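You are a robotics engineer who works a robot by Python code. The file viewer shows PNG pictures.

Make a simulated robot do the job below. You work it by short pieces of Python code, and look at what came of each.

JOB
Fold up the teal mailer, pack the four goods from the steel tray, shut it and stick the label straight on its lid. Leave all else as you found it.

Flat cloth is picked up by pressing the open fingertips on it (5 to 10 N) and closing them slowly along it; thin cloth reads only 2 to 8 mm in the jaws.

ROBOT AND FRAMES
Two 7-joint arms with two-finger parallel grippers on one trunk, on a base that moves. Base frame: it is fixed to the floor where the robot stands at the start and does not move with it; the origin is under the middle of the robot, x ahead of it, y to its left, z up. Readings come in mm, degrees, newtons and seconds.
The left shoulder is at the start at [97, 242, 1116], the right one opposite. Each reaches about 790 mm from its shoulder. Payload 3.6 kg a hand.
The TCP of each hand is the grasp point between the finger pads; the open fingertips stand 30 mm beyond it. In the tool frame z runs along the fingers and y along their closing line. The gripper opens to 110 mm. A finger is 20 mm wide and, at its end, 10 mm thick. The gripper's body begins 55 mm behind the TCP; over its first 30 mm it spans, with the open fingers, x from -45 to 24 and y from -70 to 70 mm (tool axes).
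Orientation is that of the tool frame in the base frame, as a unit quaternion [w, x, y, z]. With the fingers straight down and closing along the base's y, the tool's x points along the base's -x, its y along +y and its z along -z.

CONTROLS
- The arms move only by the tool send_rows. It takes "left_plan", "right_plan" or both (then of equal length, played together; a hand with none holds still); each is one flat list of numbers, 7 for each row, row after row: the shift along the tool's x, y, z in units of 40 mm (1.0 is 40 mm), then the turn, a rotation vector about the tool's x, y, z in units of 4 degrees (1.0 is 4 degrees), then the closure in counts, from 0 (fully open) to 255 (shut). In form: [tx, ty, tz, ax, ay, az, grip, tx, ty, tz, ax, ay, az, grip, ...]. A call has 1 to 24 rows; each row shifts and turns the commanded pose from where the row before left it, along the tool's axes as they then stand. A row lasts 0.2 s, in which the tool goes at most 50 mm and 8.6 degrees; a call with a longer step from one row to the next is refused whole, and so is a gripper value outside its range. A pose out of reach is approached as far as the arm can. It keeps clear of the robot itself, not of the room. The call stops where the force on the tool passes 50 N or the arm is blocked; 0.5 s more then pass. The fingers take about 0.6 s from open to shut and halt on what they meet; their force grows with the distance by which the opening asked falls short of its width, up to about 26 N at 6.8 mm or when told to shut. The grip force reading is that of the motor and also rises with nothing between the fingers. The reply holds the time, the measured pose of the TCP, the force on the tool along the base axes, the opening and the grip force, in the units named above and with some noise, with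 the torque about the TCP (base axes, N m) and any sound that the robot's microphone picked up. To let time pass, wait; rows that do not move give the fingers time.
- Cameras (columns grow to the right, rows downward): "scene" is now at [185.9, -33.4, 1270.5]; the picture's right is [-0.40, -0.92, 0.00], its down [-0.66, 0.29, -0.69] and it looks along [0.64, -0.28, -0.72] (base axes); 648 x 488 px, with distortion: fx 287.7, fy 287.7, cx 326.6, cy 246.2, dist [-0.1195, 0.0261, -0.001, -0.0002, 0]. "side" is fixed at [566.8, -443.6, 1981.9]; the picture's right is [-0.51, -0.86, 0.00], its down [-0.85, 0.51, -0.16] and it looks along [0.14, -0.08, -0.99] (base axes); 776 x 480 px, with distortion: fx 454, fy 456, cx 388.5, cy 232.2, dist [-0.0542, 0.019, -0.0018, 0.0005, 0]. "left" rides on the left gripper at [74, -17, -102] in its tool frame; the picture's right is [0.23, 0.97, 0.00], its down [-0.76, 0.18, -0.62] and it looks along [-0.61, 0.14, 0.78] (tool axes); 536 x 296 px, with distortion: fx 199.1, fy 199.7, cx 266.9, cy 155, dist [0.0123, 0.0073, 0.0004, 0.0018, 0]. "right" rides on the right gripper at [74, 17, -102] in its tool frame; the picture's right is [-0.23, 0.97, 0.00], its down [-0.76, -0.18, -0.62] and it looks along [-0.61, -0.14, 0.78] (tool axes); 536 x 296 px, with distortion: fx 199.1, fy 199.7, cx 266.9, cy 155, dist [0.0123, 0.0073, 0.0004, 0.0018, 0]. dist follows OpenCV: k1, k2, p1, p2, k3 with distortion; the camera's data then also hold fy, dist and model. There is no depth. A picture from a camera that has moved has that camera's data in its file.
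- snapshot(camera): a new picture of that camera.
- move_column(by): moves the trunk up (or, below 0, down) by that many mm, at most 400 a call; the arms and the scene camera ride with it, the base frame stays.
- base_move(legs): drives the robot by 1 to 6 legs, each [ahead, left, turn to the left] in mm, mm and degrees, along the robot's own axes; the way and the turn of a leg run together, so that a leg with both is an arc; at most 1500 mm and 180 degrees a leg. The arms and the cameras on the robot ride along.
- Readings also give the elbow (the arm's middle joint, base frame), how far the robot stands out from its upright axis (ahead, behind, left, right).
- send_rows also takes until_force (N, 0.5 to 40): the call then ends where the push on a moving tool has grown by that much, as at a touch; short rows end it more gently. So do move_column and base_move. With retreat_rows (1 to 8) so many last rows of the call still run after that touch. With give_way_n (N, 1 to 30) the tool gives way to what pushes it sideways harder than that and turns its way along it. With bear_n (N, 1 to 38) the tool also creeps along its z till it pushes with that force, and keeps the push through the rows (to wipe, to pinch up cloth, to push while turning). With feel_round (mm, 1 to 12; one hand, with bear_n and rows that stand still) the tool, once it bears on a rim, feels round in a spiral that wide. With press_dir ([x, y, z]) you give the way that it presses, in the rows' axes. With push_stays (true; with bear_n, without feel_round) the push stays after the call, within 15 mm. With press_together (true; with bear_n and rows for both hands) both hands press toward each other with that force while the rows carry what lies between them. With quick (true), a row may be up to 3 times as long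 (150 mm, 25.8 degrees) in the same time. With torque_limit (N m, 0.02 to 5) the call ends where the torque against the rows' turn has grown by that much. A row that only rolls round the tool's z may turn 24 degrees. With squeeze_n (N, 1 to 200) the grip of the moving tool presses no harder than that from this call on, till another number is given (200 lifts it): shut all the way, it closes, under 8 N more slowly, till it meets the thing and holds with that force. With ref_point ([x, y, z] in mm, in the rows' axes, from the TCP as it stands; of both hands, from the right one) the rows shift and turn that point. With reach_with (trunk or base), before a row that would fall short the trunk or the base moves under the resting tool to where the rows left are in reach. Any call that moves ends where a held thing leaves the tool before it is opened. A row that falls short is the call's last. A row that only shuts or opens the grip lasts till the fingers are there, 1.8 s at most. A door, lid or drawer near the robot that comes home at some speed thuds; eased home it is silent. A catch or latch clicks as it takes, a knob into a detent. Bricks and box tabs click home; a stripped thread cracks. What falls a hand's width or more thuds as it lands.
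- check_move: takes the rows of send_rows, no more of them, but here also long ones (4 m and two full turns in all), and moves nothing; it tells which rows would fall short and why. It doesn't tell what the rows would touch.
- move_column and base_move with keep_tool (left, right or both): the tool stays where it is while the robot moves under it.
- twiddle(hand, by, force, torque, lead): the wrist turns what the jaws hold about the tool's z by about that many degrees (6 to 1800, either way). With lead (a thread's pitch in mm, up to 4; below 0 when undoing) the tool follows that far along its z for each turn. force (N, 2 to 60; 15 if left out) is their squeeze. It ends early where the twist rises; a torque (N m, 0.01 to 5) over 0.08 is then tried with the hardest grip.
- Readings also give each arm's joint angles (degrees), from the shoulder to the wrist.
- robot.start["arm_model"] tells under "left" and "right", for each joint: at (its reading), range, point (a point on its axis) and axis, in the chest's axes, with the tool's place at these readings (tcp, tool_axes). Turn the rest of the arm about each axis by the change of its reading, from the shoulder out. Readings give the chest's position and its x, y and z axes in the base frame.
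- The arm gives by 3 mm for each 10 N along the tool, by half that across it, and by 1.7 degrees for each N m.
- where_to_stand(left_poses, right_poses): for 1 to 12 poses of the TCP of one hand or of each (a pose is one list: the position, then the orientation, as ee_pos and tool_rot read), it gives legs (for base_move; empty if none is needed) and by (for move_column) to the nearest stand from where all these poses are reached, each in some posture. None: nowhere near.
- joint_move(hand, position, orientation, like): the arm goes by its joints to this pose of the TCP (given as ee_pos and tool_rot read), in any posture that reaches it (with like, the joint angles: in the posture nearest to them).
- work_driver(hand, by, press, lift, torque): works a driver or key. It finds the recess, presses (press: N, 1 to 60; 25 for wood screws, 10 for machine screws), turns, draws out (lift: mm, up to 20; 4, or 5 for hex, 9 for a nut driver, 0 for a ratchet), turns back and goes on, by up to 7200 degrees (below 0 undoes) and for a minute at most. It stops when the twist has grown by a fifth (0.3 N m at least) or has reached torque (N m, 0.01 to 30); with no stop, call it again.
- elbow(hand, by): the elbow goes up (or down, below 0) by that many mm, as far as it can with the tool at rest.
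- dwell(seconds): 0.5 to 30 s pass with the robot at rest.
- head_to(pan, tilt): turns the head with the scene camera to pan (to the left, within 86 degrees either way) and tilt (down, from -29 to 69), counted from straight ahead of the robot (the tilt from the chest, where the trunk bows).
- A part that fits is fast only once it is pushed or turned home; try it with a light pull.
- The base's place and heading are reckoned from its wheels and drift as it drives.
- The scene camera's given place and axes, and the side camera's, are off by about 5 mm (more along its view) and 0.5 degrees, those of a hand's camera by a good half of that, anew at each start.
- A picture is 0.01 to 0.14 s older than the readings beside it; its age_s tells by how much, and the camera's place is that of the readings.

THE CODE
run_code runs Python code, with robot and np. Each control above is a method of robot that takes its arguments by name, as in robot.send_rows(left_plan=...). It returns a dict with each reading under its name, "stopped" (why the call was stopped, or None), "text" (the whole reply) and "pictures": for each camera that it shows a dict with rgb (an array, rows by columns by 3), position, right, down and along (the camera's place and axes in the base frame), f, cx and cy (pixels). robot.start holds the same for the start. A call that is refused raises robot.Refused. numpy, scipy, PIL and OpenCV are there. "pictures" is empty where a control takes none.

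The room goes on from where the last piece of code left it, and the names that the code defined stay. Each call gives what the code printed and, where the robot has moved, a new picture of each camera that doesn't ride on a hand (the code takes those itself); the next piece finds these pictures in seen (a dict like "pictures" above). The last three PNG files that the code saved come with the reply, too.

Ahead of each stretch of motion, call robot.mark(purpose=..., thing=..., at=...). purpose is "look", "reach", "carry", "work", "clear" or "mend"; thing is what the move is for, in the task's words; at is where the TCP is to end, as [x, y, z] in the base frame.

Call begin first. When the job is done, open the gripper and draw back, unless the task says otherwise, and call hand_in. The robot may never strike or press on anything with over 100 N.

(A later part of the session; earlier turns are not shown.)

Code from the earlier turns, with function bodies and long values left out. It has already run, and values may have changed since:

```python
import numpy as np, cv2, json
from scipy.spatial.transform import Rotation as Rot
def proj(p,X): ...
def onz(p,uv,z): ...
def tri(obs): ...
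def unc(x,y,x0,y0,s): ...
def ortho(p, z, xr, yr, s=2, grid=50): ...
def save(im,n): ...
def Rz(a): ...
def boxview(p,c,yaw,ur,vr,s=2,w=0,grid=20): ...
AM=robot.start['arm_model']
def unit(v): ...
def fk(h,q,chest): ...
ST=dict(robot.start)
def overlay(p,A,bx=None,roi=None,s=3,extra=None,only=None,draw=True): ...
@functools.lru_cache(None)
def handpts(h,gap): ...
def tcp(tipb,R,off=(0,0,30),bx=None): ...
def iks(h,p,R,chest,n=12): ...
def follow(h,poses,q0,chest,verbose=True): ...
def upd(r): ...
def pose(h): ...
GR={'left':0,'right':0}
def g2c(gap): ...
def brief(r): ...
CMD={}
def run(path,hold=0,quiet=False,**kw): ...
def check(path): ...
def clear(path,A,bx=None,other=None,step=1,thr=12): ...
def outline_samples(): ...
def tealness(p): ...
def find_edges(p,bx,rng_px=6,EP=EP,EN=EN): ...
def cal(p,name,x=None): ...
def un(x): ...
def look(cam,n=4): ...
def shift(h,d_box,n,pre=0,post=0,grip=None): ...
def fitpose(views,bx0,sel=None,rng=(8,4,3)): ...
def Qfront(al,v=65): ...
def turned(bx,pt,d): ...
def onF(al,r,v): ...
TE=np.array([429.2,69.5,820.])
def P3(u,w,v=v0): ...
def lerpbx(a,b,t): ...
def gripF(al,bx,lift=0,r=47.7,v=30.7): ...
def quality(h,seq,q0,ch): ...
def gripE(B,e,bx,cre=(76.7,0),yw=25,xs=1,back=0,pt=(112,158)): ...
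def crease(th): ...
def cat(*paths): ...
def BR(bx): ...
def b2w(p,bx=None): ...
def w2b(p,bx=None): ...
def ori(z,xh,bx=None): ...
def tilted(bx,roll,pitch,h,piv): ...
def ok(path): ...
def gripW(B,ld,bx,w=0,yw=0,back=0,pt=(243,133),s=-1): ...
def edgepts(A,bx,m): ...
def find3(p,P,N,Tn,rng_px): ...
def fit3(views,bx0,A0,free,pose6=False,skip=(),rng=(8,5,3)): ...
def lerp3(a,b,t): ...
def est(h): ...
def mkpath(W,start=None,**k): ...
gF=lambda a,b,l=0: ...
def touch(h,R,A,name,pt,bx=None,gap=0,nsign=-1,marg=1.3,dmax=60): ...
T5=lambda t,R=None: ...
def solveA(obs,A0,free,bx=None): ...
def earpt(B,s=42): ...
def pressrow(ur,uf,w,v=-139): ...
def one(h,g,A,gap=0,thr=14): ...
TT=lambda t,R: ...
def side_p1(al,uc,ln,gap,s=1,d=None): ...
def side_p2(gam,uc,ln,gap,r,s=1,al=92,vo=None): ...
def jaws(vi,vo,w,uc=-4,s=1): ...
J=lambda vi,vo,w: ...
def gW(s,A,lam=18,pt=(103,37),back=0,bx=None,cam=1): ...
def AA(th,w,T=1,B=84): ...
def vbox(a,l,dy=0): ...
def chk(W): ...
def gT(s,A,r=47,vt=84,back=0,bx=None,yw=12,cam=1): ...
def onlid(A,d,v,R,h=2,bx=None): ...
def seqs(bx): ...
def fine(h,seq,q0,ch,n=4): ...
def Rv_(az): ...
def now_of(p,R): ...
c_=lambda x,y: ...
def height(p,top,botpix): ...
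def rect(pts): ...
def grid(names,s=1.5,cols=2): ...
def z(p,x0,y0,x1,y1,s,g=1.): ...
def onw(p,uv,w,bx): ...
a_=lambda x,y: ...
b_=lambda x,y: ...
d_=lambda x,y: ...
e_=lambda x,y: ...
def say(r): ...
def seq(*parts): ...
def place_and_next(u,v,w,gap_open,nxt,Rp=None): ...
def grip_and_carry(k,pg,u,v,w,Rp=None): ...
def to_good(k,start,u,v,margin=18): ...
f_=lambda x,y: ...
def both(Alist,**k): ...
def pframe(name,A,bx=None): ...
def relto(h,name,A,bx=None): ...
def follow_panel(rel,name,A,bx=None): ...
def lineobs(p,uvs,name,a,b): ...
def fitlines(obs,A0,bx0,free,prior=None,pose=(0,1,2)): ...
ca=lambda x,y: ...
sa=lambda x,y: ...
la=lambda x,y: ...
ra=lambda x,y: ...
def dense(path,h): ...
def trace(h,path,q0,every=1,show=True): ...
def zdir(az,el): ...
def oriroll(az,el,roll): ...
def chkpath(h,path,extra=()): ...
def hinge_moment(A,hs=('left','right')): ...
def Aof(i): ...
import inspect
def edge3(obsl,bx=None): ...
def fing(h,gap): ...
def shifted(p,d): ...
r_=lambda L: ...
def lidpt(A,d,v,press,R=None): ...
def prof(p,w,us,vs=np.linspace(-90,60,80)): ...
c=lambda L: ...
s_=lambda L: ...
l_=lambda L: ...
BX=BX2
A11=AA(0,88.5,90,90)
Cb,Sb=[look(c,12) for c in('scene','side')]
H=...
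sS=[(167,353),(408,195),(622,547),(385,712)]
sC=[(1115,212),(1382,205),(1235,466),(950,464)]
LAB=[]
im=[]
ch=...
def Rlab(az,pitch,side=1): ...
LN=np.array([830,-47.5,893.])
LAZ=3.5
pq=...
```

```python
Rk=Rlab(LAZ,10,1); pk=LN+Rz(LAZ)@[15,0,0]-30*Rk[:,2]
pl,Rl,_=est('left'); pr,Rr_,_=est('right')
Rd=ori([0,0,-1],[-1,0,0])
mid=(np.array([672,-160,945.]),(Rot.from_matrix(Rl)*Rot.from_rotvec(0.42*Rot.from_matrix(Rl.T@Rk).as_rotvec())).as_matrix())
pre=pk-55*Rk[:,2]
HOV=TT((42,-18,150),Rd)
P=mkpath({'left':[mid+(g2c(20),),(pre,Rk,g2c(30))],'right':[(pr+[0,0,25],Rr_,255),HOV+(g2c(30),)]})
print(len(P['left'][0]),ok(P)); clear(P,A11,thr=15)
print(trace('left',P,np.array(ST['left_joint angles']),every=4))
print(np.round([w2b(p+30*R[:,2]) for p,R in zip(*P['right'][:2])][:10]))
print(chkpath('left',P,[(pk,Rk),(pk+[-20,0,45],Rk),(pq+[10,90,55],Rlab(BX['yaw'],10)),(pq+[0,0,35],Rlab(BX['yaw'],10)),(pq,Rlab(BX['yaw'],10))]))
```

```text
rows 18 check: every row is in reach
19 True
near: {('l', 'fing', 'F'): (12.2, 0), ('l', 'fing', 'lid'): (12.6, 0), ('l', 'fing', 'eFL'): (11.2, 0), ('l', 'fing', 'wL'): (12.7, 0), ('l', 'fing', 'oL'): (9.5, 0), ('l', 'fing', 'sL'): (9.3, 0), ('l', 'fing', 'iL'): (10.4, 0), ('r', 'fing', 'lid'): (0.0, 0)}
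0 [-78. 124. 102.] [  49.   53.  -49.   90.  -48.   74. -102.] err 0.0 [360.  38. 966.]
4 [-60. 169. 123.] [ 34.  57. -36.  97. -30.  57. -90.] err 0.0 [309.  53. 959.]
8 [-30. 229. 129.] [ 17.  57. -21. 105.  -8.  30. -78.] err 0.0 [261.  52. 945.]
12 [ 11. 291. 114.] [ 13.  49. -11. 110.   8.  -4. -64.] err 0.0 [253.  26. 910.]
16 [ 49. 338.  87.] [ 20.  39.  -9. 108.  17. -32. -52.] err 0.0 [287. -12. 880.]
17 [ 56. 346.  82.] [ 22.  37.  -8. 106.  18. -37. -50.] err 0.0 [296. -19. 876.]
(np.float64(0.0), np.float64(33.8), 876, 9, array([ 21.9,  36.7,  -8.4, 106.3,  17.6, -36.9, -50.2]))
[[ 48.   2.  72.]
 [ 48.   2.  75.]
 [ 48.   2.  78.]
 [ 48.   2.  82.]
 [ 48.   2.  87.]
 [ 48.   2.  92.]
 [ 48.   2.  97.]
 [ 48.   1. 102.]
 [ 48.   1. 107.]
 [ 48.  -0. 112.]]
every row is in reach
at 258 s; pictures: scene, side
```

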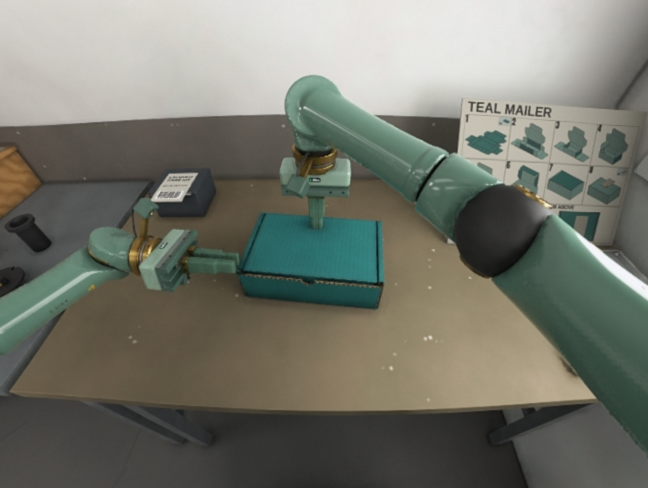

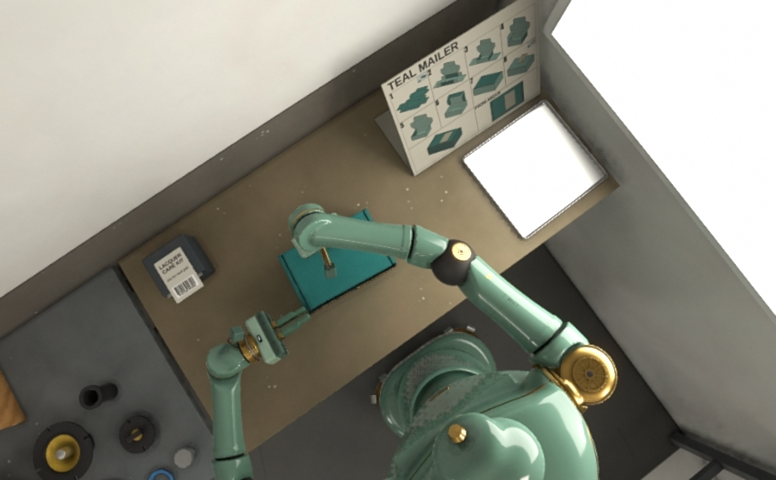

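```python
robot.mark(purpose='reach',thing='label',at=[float(x) for x in pre])
r=run(P); say(r); print(ST['left_elbow'])
Cb,Sb,Lb,Rb=[look(c,6) for c in('scene','side','left','right')]
LABP=np.array([x[0] for x in LAB])
save(overlay(Lb,A11,roi=(0,0,536,296),s=3,draw=False,extra=[LABP]),'a.png')
save(overlay(Cb,A11,roi=(228,198,406,316),s=6,draw=False),'b.png')
save(overlay(Rb,A11,roi=(0,0,536,296),s=3,only=['lid','oL','oR']),'c.png')
```

```text
t=262.3 stopped=None
 l tcp [765.8 -51.5 907.6] tip(box) [ 60.3 346.1  81.4] F(box) [0.1 0.2 0.9] gap 29.8 gf 0.2 q [ 22  31  -3 106  24 -38 -61]
 r tcp [ 767.8 -411.7 1000.1] tip(box) [ 42.9 -16.7 149.1] F(box) [0.7 0.2 0. ] gap 30.1 gf 0.1 q [ 100   -3  -67   50  123 -135  107]
 | left joints allow a turn about the tool's z of: [230.0, -170.0]
 | right joints allow a turn about the tool's z of: [90.0, -290.0]
[301.0, -44.4, 856.2]
roi (0, 0, 536, 296) s 3
roi (228, 198, 406, 316) s 6
roi (0, 0, 536, 296) s 3
at 262 s; pictures: scene, side, a.png, b.png, c.png
```

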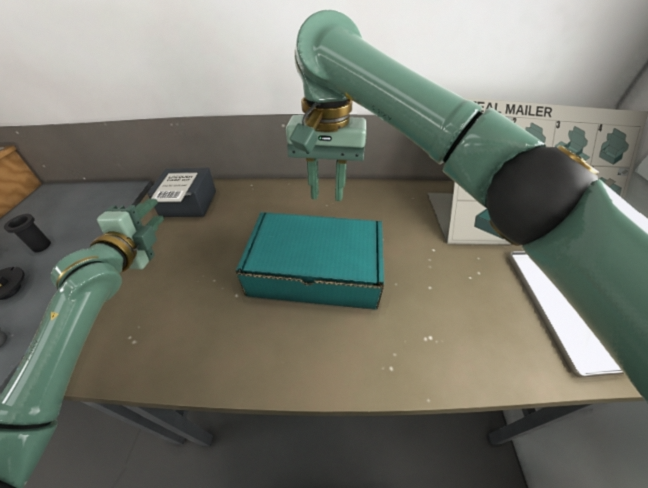

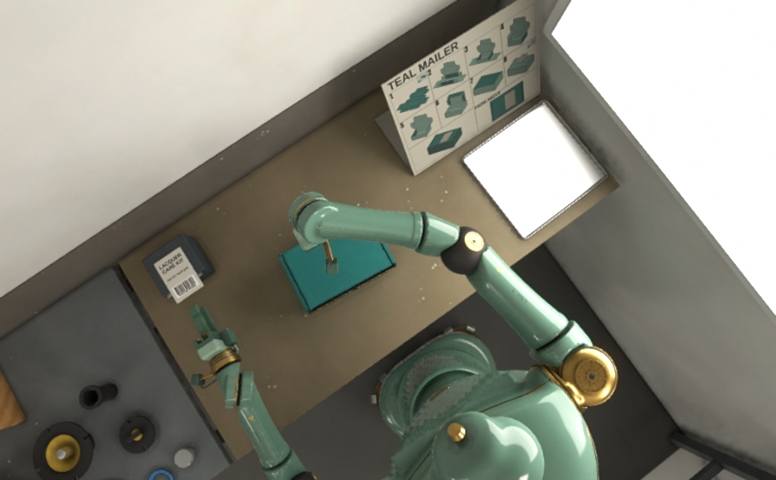

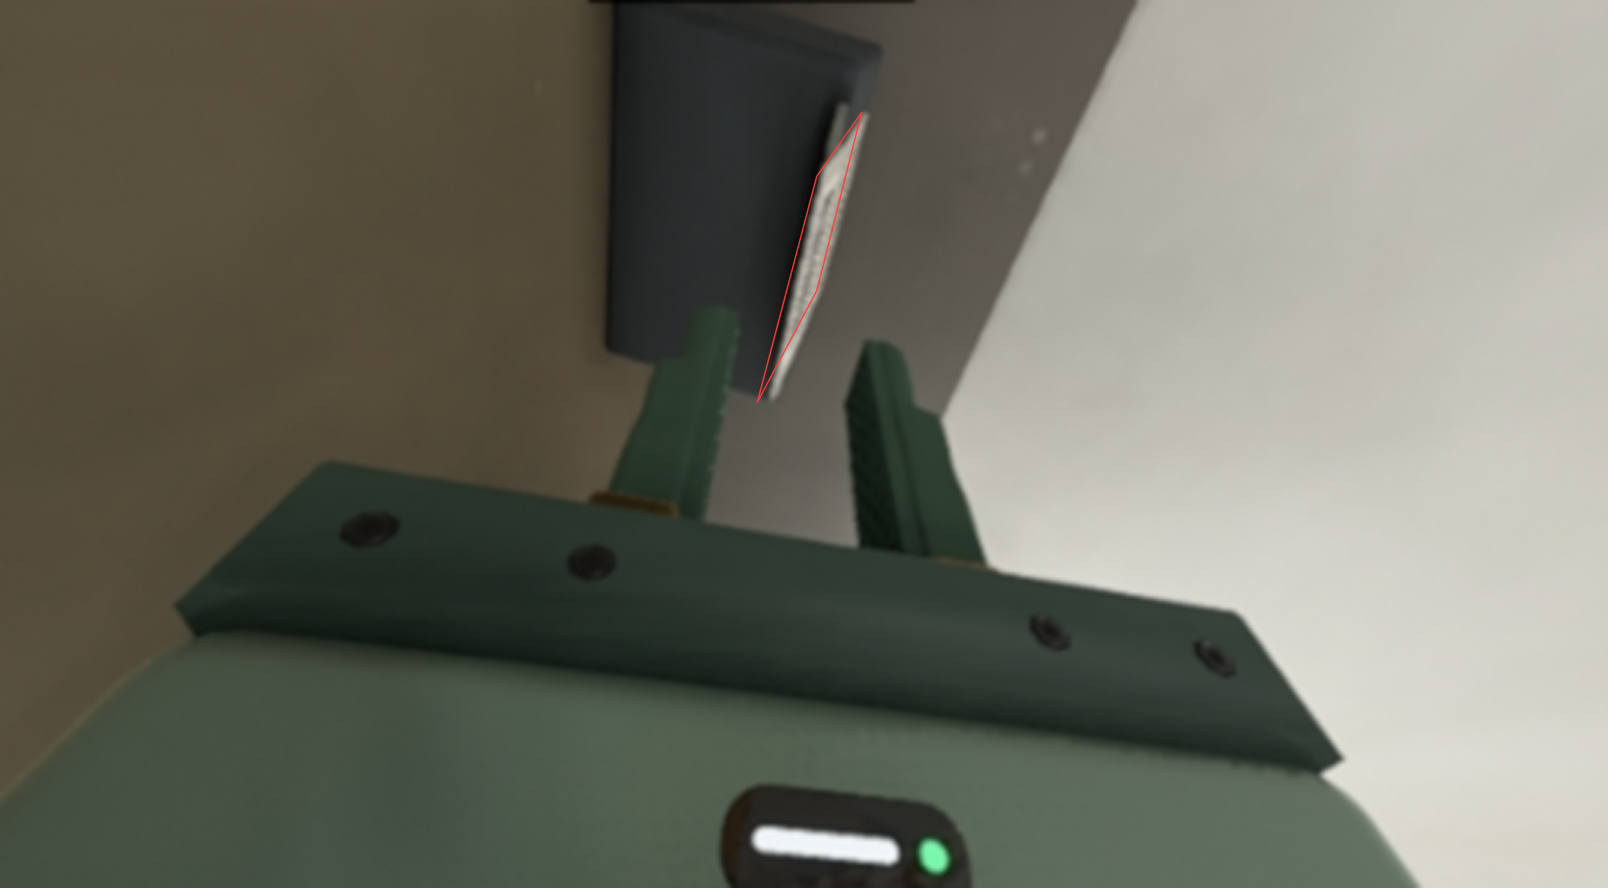

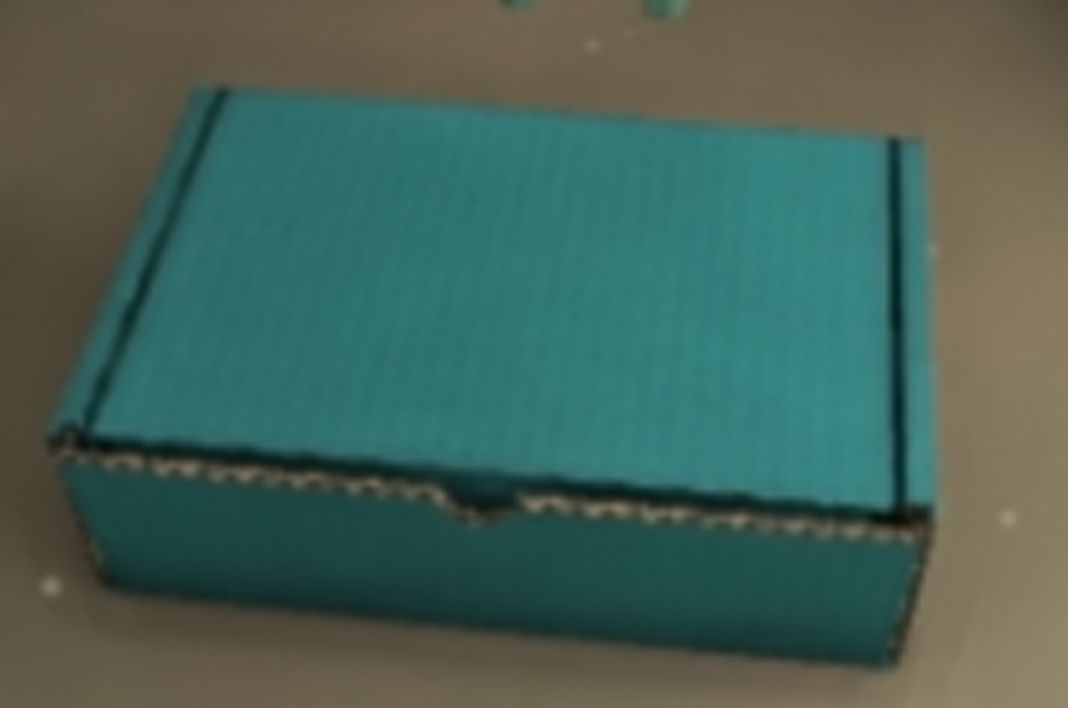

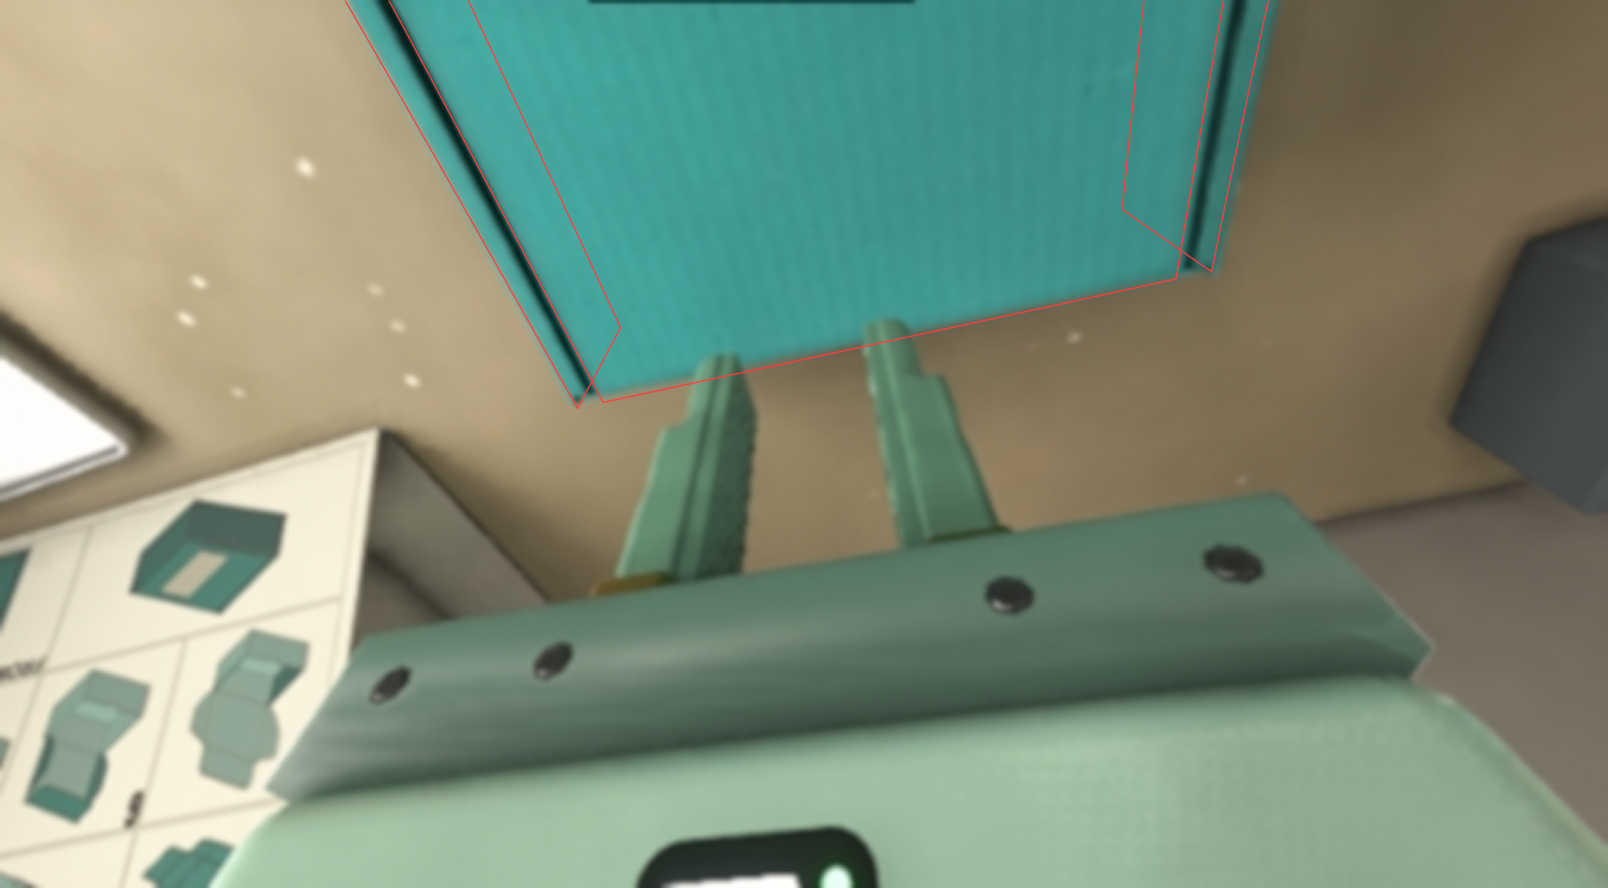

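```python
sS=[(167,353),(408,195),(622,547),(385,712)]; sC=[(1115,212),(1382,205),(1235,466),None]; sL=[(824,288),(868,113),(818,175),(772,400)]
LAB=[]
for a,b,l in zip(sS,sC,sL):
    o=[(Sb,unc(*a,135,225,9)),(Lb,unc(*l,0,0,3))]+([(Cb,unc(b[0]-810,b[1],135,150,9))] if b else [])
    X=tri(o); print(X); LAB.append(X[0])
LABP=np.array(LAB); LN=(LABP[2]+LABP[3])/2; d=(LABP[0]+LABP[1])/2-LN; print(LN,np.degrees(np.arctan2(d[1],d[0])),np.linalg.norm(d))
def armroom(h,q):
    pts=np.array(fk(h,q,ch)[2]); X=np.linspace(pts[3],pts[5],30); e=(X-TE)@Rz(4.0)
    return np.round(np.hypot(np.maximum(-e[:,0],0),np.maximum(e[:,2],0)).min()),np.round(pts[3]),np.round(pts[5])
ch=(np.array(ST['chest position']),np.array(ST['chest axes']).T); q=np.array(ST['left_joint angles']); print(fk('left',q,ch)[0],pose('left')[0],armroom('left',q),TE)
for pit in(10,13):
    Rk=Rlab(3.5,pit); pk=LN+Rz(3.5)@[15,0,0]-30*Rk[:,2]
    print(armroom('left',follow('left',[(pk,Rk)],q,ch,False)[-1]))
save(overlay(Sb,A11,roi=(135,225,265,400),s=7,draw=False,extra=[LABP]+fing('left',30)),'a.png')
```

```text
(array([914.2, -35.3, 915.6]), [28.8, 33.4, 10.6])
(array([966.9, -44.7, 881.1]), [30.0, 45.1, 19.6])
(array([853.1, -53.2, 876.2]), [28.9, 40.9, 16.4])
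(array([806.9, -41.8, 911.5]), [26.4, 26.4])
[830.  -47.5 893.9] 3.891592358819297 110.85604229769123
[764.1 -50.4 909.1] [765.8 -51.5 907.6] (np.float64(77.0), array([300., -43., 860.]), array([577., -62., 942.])) [429.2  69.5 820. ]
(np.float64(69.0), array([346., -50., 871.]), array([629., -60., 932.]))
(np.float64(75.0), array([350., -45., 876.]), array([631., -60., 943.]))
roi (135, 225, 265, 400) s 7
at 262 s; pictures: a.png
```

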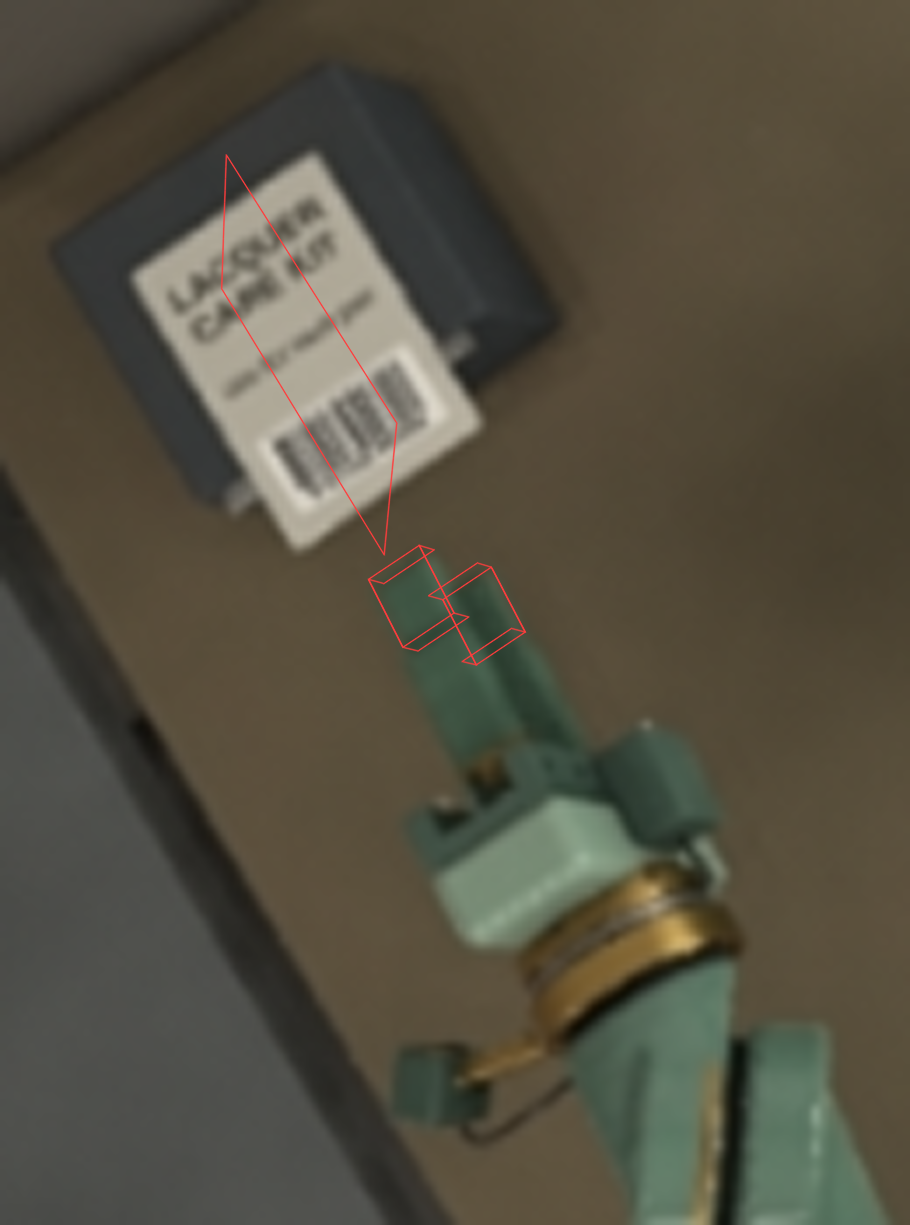

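```python
sL=[(868,113),(824,288),(772,400),(818,175)]
LAB=[]
for a,b,l in zip(sS,sC,sL):
    o=[(Sb,unc(*a,135,225,9)),(Lb,unc(*l,0,0,3))]+([(Cb,unc(b[0]-810,b[1],135,150,9))] if b else [])
    X=tri(o); print(X); LAB.append(X[0])
LABP=np.array(LAB); LN=(LABP[2]+LABP[3])/2; d=(LABP[0]+LABP[1])/2-LN; print(LN,np.degrees(np.arctan2(d[1],d[0])),np.linalg.norm(d))
def edgeline(p,wz,P0,P1,half=6,n=40,ch_=None,sign=1):
    "finds a bright/dark edge near the line P0-P1 on the plane z=wz; returns points"
    P0=np.array([*P0[:2],wz]);P1=np.array([*P1[:2],wz]); t=unit(P1-P0); nrm=np.array([-t[1],t[0],0]); ss=np.arange(-half,half+.01,.25); out=[]
    im=p['rgb'].astype(np.float32); im=im[...,0] if ch_ is None else ch_(im)
    for f in np.linspace(.1,.9,n):
        X=P0+(P1-P0)*f+ss[:,None]*nrm; uv=proj(p,X).astype(np.float32)
        if uv.min()<1 or uv[:,0].max()>im.shape[1]-2 or uv[:,1].max()>im.shape[0]-2: continue
        val=cv2.remap(im,uv[:,0][None],uv[:,1][None],cv2.INTER_CUBIC)[0]; g=sign*np.gradient(val); g=np.clip(g,0,None); k=g.argmax(); w_=g*(g>0.5*g[k])*(np.abs(ss-ss[k])<4)
        if w_.sum()>0: out.append(P0+(P1-P0)*f+nrm*(ss@w_)/w_.sum())
    out=np.array(out); a=(out-P0)@t; b=(out-P0)@nrm; m=np.ones(len(a),bool)
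    for _ in range(3):
        k=np.polyfit(a[m],b[m],1); e=b-np.polyval(k,a); m=np.abs(e)<max(2.5*e[m].std(),.2)
    mid=P0+t*a[m].mean()+nrm*np.polyval(k,a[m].mean())
    return mid,np.degrees(np.arctan2(t[1],t[0])+np.arctan(k[0])),e[m].std(),m.sum()
for i in range(4):
    print(i,edgeline(Sb,895.5,LABP[i],LABP[(i+1)%4],half=5,sign=-1))
```

```text
(array([940.5,  -1.9, 897.1]), [0.6, 1.6, 1.4])
(array([945.8, -78.9, 897.7]), [0.6, 2.6, 2.2])
(array([833. , -85.8, 894.8]), [1.0, 3.2, 2.9])
(array([825.4, -10.7, 895.5]), [0.2, 0.2])
[829.2 -48.3 895.2] 3.9674589474402 114.2623130613032
0 (array([944.3, -41. , 895.5]), np.float64(-85.36193323288222), np.float64(0.14418463890880107), np.int64(39))
1 (array([889.9, -82. , 895.5]), np.float64(-175.83886891722284), np.float64(0.2611443402330023), np.int64(39))
2 (array([829.4, -48.2, 895.5]), np.float64(94.48059653530852), np.float64(0.20278072749603984), np.int64(40))
3 (array([883.2,  -5.2, 895.5]), np.float64(4.250937711371988), np.float64(0.19927327455352828), np.int64(39))
at 262 s; pictures: none, as the robot has not moved
```

```python
LAZ=4.2; LN=np.array([829.4,-48.2,896.3]); Rk=Rlab(LAZ,10); pk=LN+Rz(LAZ)@[15,0,0]-30*Rk[:,2]
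st={'left':pose('left')+(GR['left'],)}
print(est('left')[0]-pose('left')[0])
P=mkpath({'left':[(pk-22*Rk[:,2],Rk,g2c(22)),(pk,Rk,g2c(18))]},start=st,n=5)
robot.mark(purpose='reach',thing='label',at=[float(x) for x in pk])
r=run(P); print('err',pose('left')[0]-pk, Rot.from_matrix(Rk.T@pose('left')[1]).as_rotvec(degrees=True))
Lb=look('left',4); save(overlay(Lb,A11,roi=(150,0,400,200),s=5,draw=False),'a.png'); print(ST['left_elbow'])
```

```text
[0. 0. 0.]
t=263.8 stopped=None
 l tcp [814.6 -49.4 900.5] tip(box) [109.  349.8  74.2] F(box) [ 0.7 -2.1  0.4] gap 17.9 gf 0.0 q [ 31  29  -8  94  22 -35 -63]
 r tcp [ 767.8 -411.7 1000.2] tip(box) [ 43.  -16.7 149.2] F(box) [ 0.8  0.4 -0.1] gap 30.1 gf 0.1 q [ 100   -3  -67   50  123 -135  107]
 | left joints allow a turn about the tool's z of: [240.0, -310.0]
err [-0.3 -0.1 -1. ] [ 0.2 -0.  -0. ]
roi (150, 0, 400, 200) s 5
[345.6, -54.0, 867.7]
at 264 s; pictures: scene, side, a.png
```

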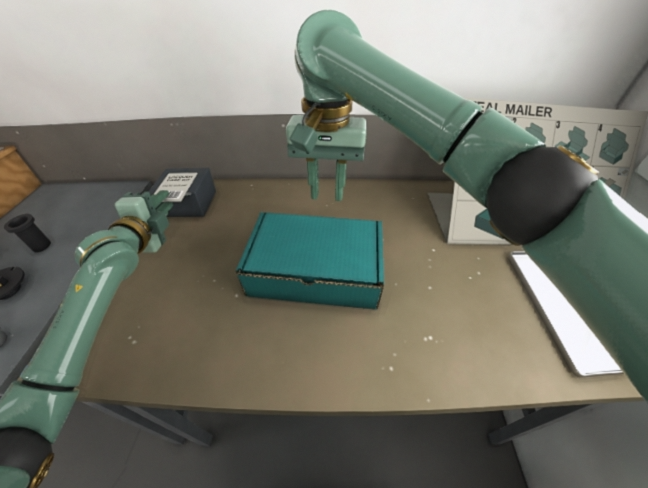

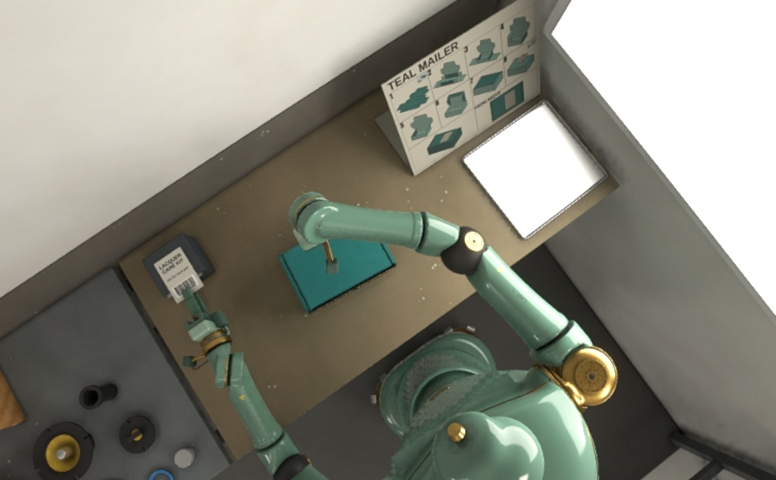

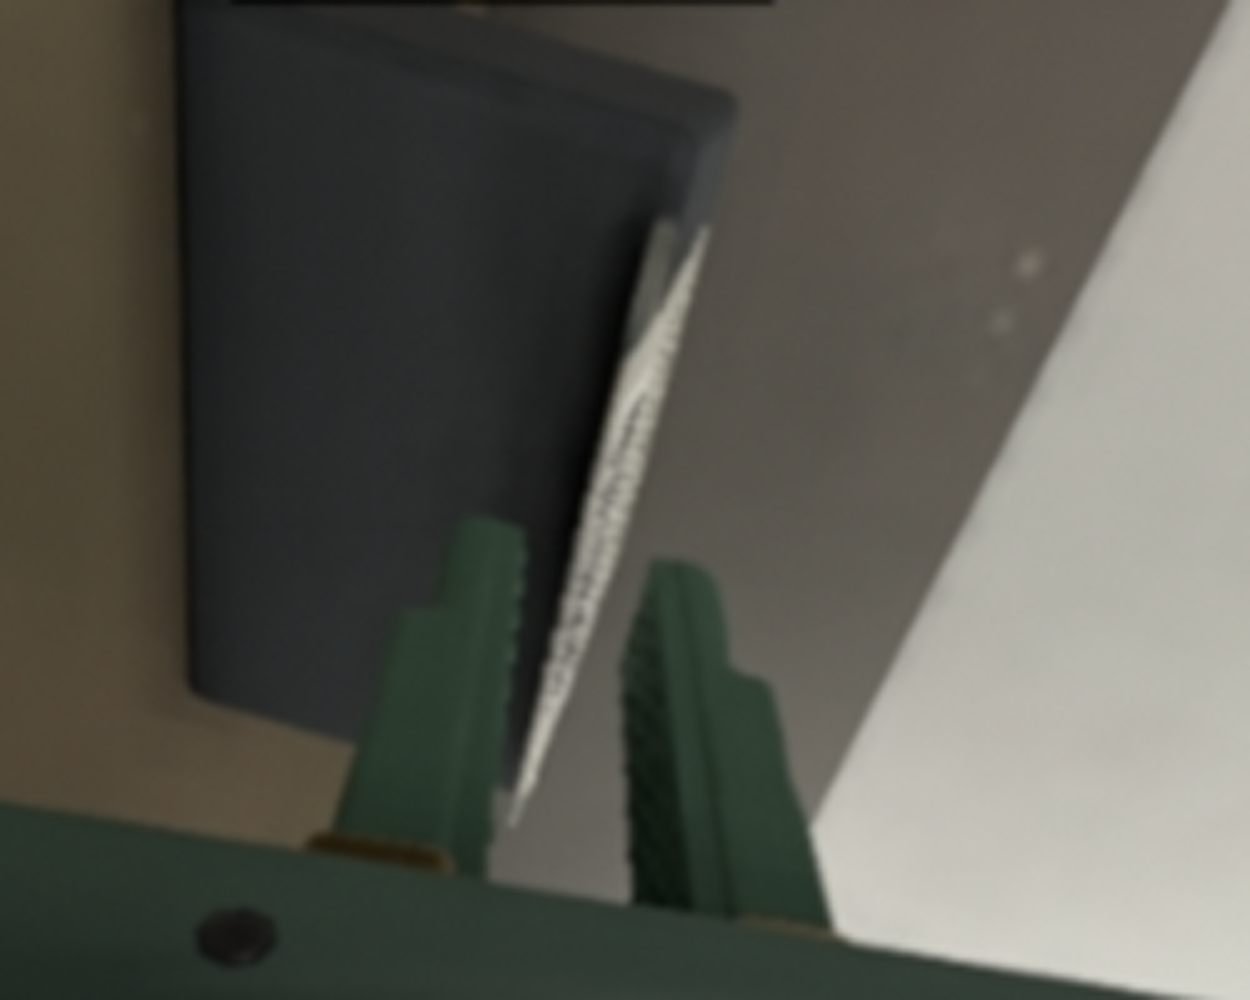

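```python
robot.mark(purpose='reach',thing='label',at=[float(x) for x in pk])
r=upd(robot.send_rows(left_plan=shift('left',(0,0,1),1,post=2,grip=255))); CMD['left']=pose('left')+(255,); brief(r); say(r)
La=look('left',4); Sa=look('side',4)
p0,R0_=pose('left'); up=p0+Rz(LAZ)@[2,0,24]
robot.mark(purpose='carry',thing='label',at=[float(x) for x in up])
P=mkpath({'left':[(up,R0_)]},n=5,ease=False)
r=run(P,until_force=6); say(r)
Lb=look('left',4); Sb=look('side',6); Cb=look('scene',6)
save(np.hstack([z(La,170,0,370,200,4),z(Lb,170,0,370,200,4)]),'a.png')
save(np.hstack([z(Sa,135,225,225,325,8),z(Sb,135,225,225,325,8)]),'b.png')
save(z(Cb,115,150,225,240,9),'c.png')
```

```text
t=264.5 stopped=None
 l tcp [812.6 -48.2 903.6] tip(box) [107.1 350.8  77.8] F(box) [0.6 2.9 5.1] gap 0.1 gf 26.3 q [ 31  29  -8  94  21 -34 -64]
 r tcp [ 767.5 -411.6 1000.1] tip(box) [ 42.7 -16.6 149.1] F(box) [ 0.4 -0.2  0.3] gap 30.1 gf 0.1 q [ 100   -3  -67   50  123 -135  107]
 | left_mean force: [1.63, 2.67, 5.93]
 | right_mean force: [-0.49, 0.04, 0.11]
 | left joints allow a turn about the tool's z of: [240.0, -310.0]
t=265.9 stopped=None
 l tcp [814.5 -49.  926.5] tip(box) [108.9 350.2 100.3] F(box) [-0.   0.9 -0.1] gap 0.1 gf 25.8 q [ 33  30  -8  96  24 -39 -62]
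 r tcp [ 767.8 -411.7 1000.1] tip(box) [ 43.  -16.7 149.1] F(box) [-0.7 -0.3 -0.7] gap 30.1 gf 0.0 q [ 100   -3  -67   50  123 -135  107]
 | left joints allow a turn about the tool's z of: [240.0, -310.0]
at 266 s; pictures: scene, side, a.png, b.png, c.png
```

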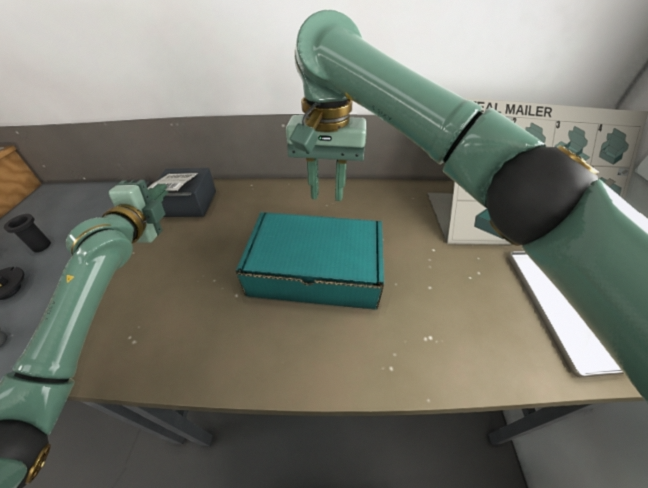

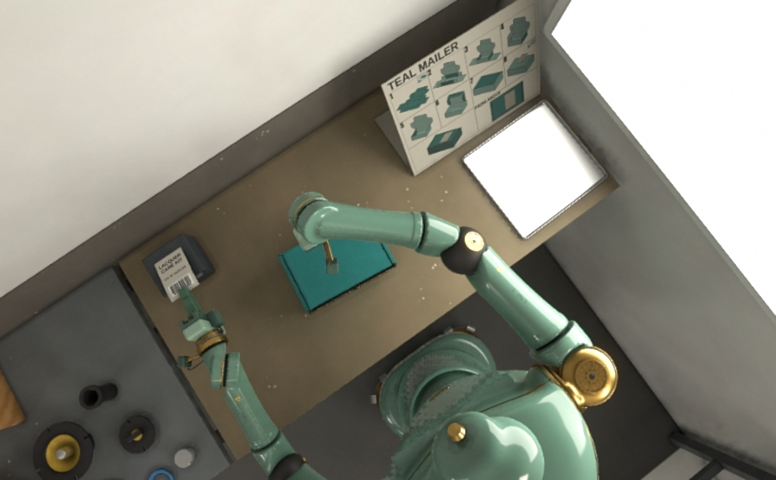

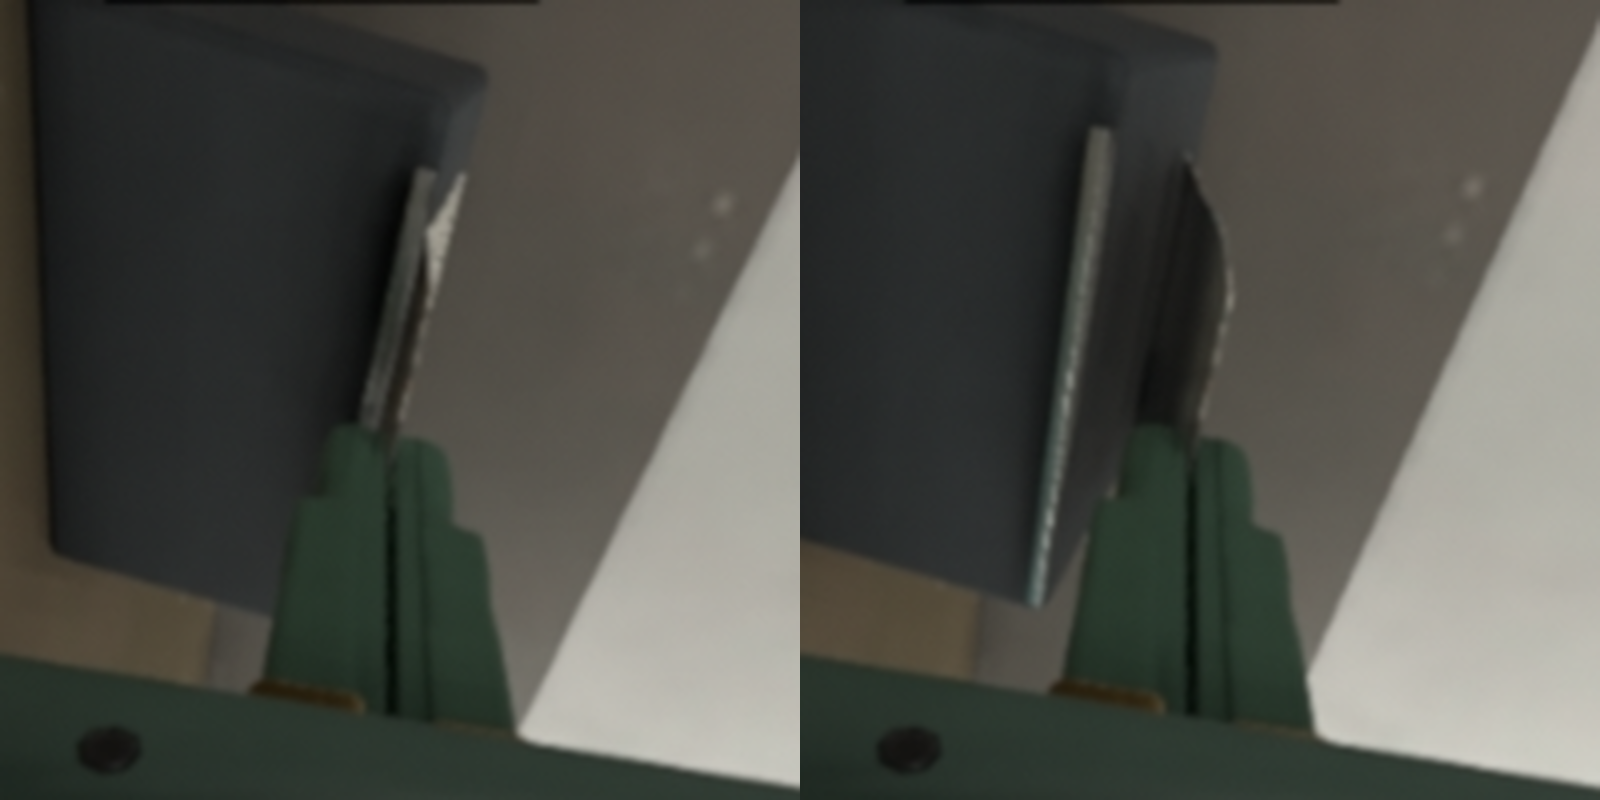

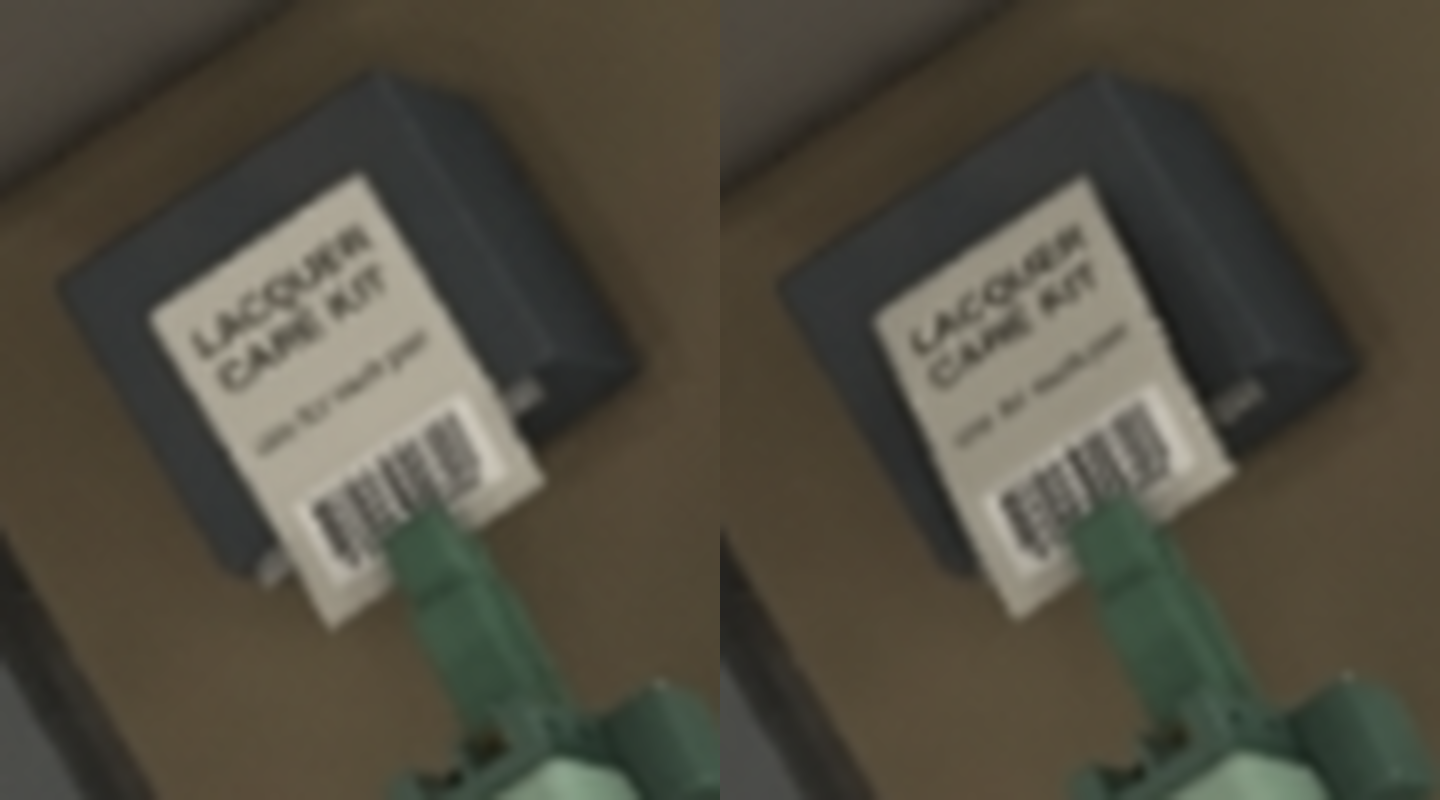

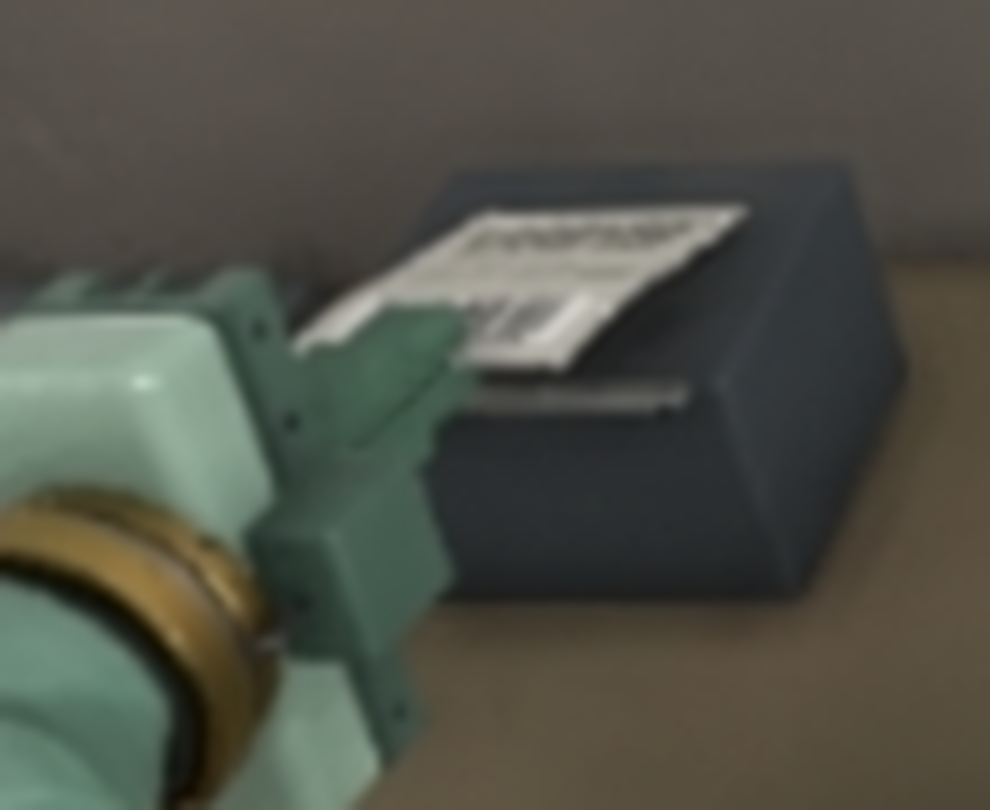

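```python
p0,R0_=pose('left'); tip=p0+30*R0_[:,2]; haz=np.degrees(np.arctan2(R0_[1,2],R0_[0,2])); print('hand az',haz,'x az',np.degrees(np.arctan2(R0_[1,0],R0_[0,0]))-90,'roll',np.degrees(np.arcsin(R0_[2,0])),tip)
cs=[unc(x-720,y,135,225,8) for x,y in[(873,316),(1086,175),(1238,468),(1018,622)]]
Q=[onz(Sb,cs[0],898),onz(Sb,cs[1],898),onz(Sb,cs[2],924),onz(Sb,cs[3],924)]; print(np.round(Q,1))
print('far',edgeline(Sb,898,Q[0],Q[1],half=5,sign=-1))
print('rel',[np.round(R0_.T@(q-tip),1) for q in Q])
# lid edges, by the same camera and by the others
def gch(im): return im[...,1]
for nm,p in(('side',Sb),('scene',Cb),('right',look('right',6))):
    for s in(1,-1):
        try:
            a,b=(-65,65) if nm!='right' else(-10,70)
            if nm=='side' and s<0: a,b=-70,-10
            m,az,e,n=edgeline(p,897.5,b2w([a,s*109,76.5]),b2w([b,s*109,76.5]),half=4,ch_=gch,sign=-s); print(nm,s,w2b(m),round(az,2),round(e,2),n)
        except Exception as ex: print(nm,s,ex)
    try:
        m,az,e,n=edgeline(p,897.5,b2w([-75,100,76.5]),b2w([-75,-100,76.5]),half=5,ch_=gch,sign=1); print(nm,'front',w2b(m),round(az+90,2),round(e,2),n)
    except Exception as ex: print(nm,'front -')
    if nm!='side':
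        m,az,e,n=edgeline(p,897.5,b2w([76,100,76.5]),b2w([76,-100,76.5]),half=6,ch_=lambda im:im[...,2]-im[...,0],sign=-1); print(nm,'back',w2b(m),round(az+90,2),round(e,2),n)
```

```text
hand az 4.0156162115713885 x az 4.034550280214873 roll -0.10751273155469837 [844.  -46.9 921.3]
[[939.2  -3.6 898. ]
 [944.2 -80.  898. ]
 [834.9 -88.9 924. ]
 [828.2 -11.8 924. ]]
far (array([942. , -41.8, 898. ]), np.float64(-86.17242011584564), np.float64(0.19630414646389957), np.int64(40))
rel [array([ 36.5,  -5.9, 100.6]), array([-40. ,  -6.1, 100.2]), array([-41.2,   0.5, -12.2]), array([ 36.1,   0.4, -13.6])]
side 1 [  0.  109.9  76.5] -1.73 0.24 40
side -1 [ -40.  -109.2   76.5] -1.43 0.37 40
side front [-76.7   0.   76.5] -1.91 0.24 40
scene 1 [  0.  110.1  76.5] -1.77 0.2 40
scene -1 [  -0.  -109.3   76.5] -1.87 0.11 40
scene front [-77.8   0.   76.5] -1.98 0.37 40
scene back [73.4  0.  76.5] -2.05 0.34 40
right 1 [ 31.6 110.5  76.5] -2.15 0.06 38
right -1 [  30.5 -109.1   76.5] -2.18 0.09 39
right front -
right back [73.7  2.7 76.5] -2.54 0.42 34
at 266 s; pictures: none, as the robot has not moved
```

```python
BX=dict(BX,yaw=-1.85); Bm=BR(BX); Rd=ori([0,0,-1],[-1,0,0])
Rq=Rlab(-1.8,10); VL=-18+0.4+2.2
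A11=AA(0,88.5,90,92); A11['F']=85
hov=TT((-43.5,VL,115),Rq)
R1=Rlab(3,10); R2=Rlab(-0.5,10)
w1=(np.array([822,-72,953.])-30*R1[:,2],R1); w2=(tcp((-35,105,137),R2),R2)
P=mkpath({'left':[w1,w2,hov]},v=32)
print(len(P['left'][0]),ok(P)); clear(P,A11,thr=25)
print(trace('left',P,np.array(ST['left_joint angles']),every=2))
# later poses: clearance of the two hands at the wipe's end
clear({'left':([tcp((-65,VL,90),Rq)]*2,[Rq]*2,[g2c(6)]*2),'right':([tcp((-48,-17.6,75),Rd)]*2,[Rd]*2,[g2c(32)]*2)},A11,thr=12)
```

```text
rows 14 check: every row is in reach
15 True
near: {}
0 [ 99. 341. 117.] [ 32.  30.  -8. 101.  25. -43. -60.] err 0.0 [349. -45. 875.]
2 [ 73. 307. 133.] [ 29.  29.  -7. 111.  24. -51. -56.] err 0.0 [336. -53. 865.]
4 [ 35. 254. 135.] [ 23.  24.  -8. 122.  19. -59. -52.] err 0.0 [314. -78. 844.]
6 [ -6. 188. 137.] [ 18.  17. -15. 132.  11. -67. -48.] err 0.0 [ 294. -118.  825.]
8 [-33. 119. 137.] [ 16.  10. -26. 136.  -0. -73. -45.] err 0.0 [ 285. -161.  814.]
10 [-41.  56. 132.] [ 17.   5. -37. 133. -11. -76. -39.] err 0.0 [ 290. -193.  811.]
12 [-44.   4. 120.] [ 19.   2. -46. 127. -20. -77. -32.] err 0.0 [ 299. -213.  813.]
13 [-44. -15. 115.] [ 21.   1. -49. 125. -22. -78. -29.] err 0.0 [ 306. -220.  814.]
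(np.float64(0.0), np.float64(7.7), 811, 6, array([ 20.5,   0.7, -48.9, 124.5, -22.1, -78.4, -28.9]))
near: {('l', 'fing', 'F'): (5.4, 1), ('l', 'fing', 'lid'): (2.4, 0), ('l', 'fing', 'T'): (3.9, 0), ('r', 'fing', 'lid'): (0.2, 0), 'hands': (6.8, 0)}
at 266 s; pictures: scene, side
```

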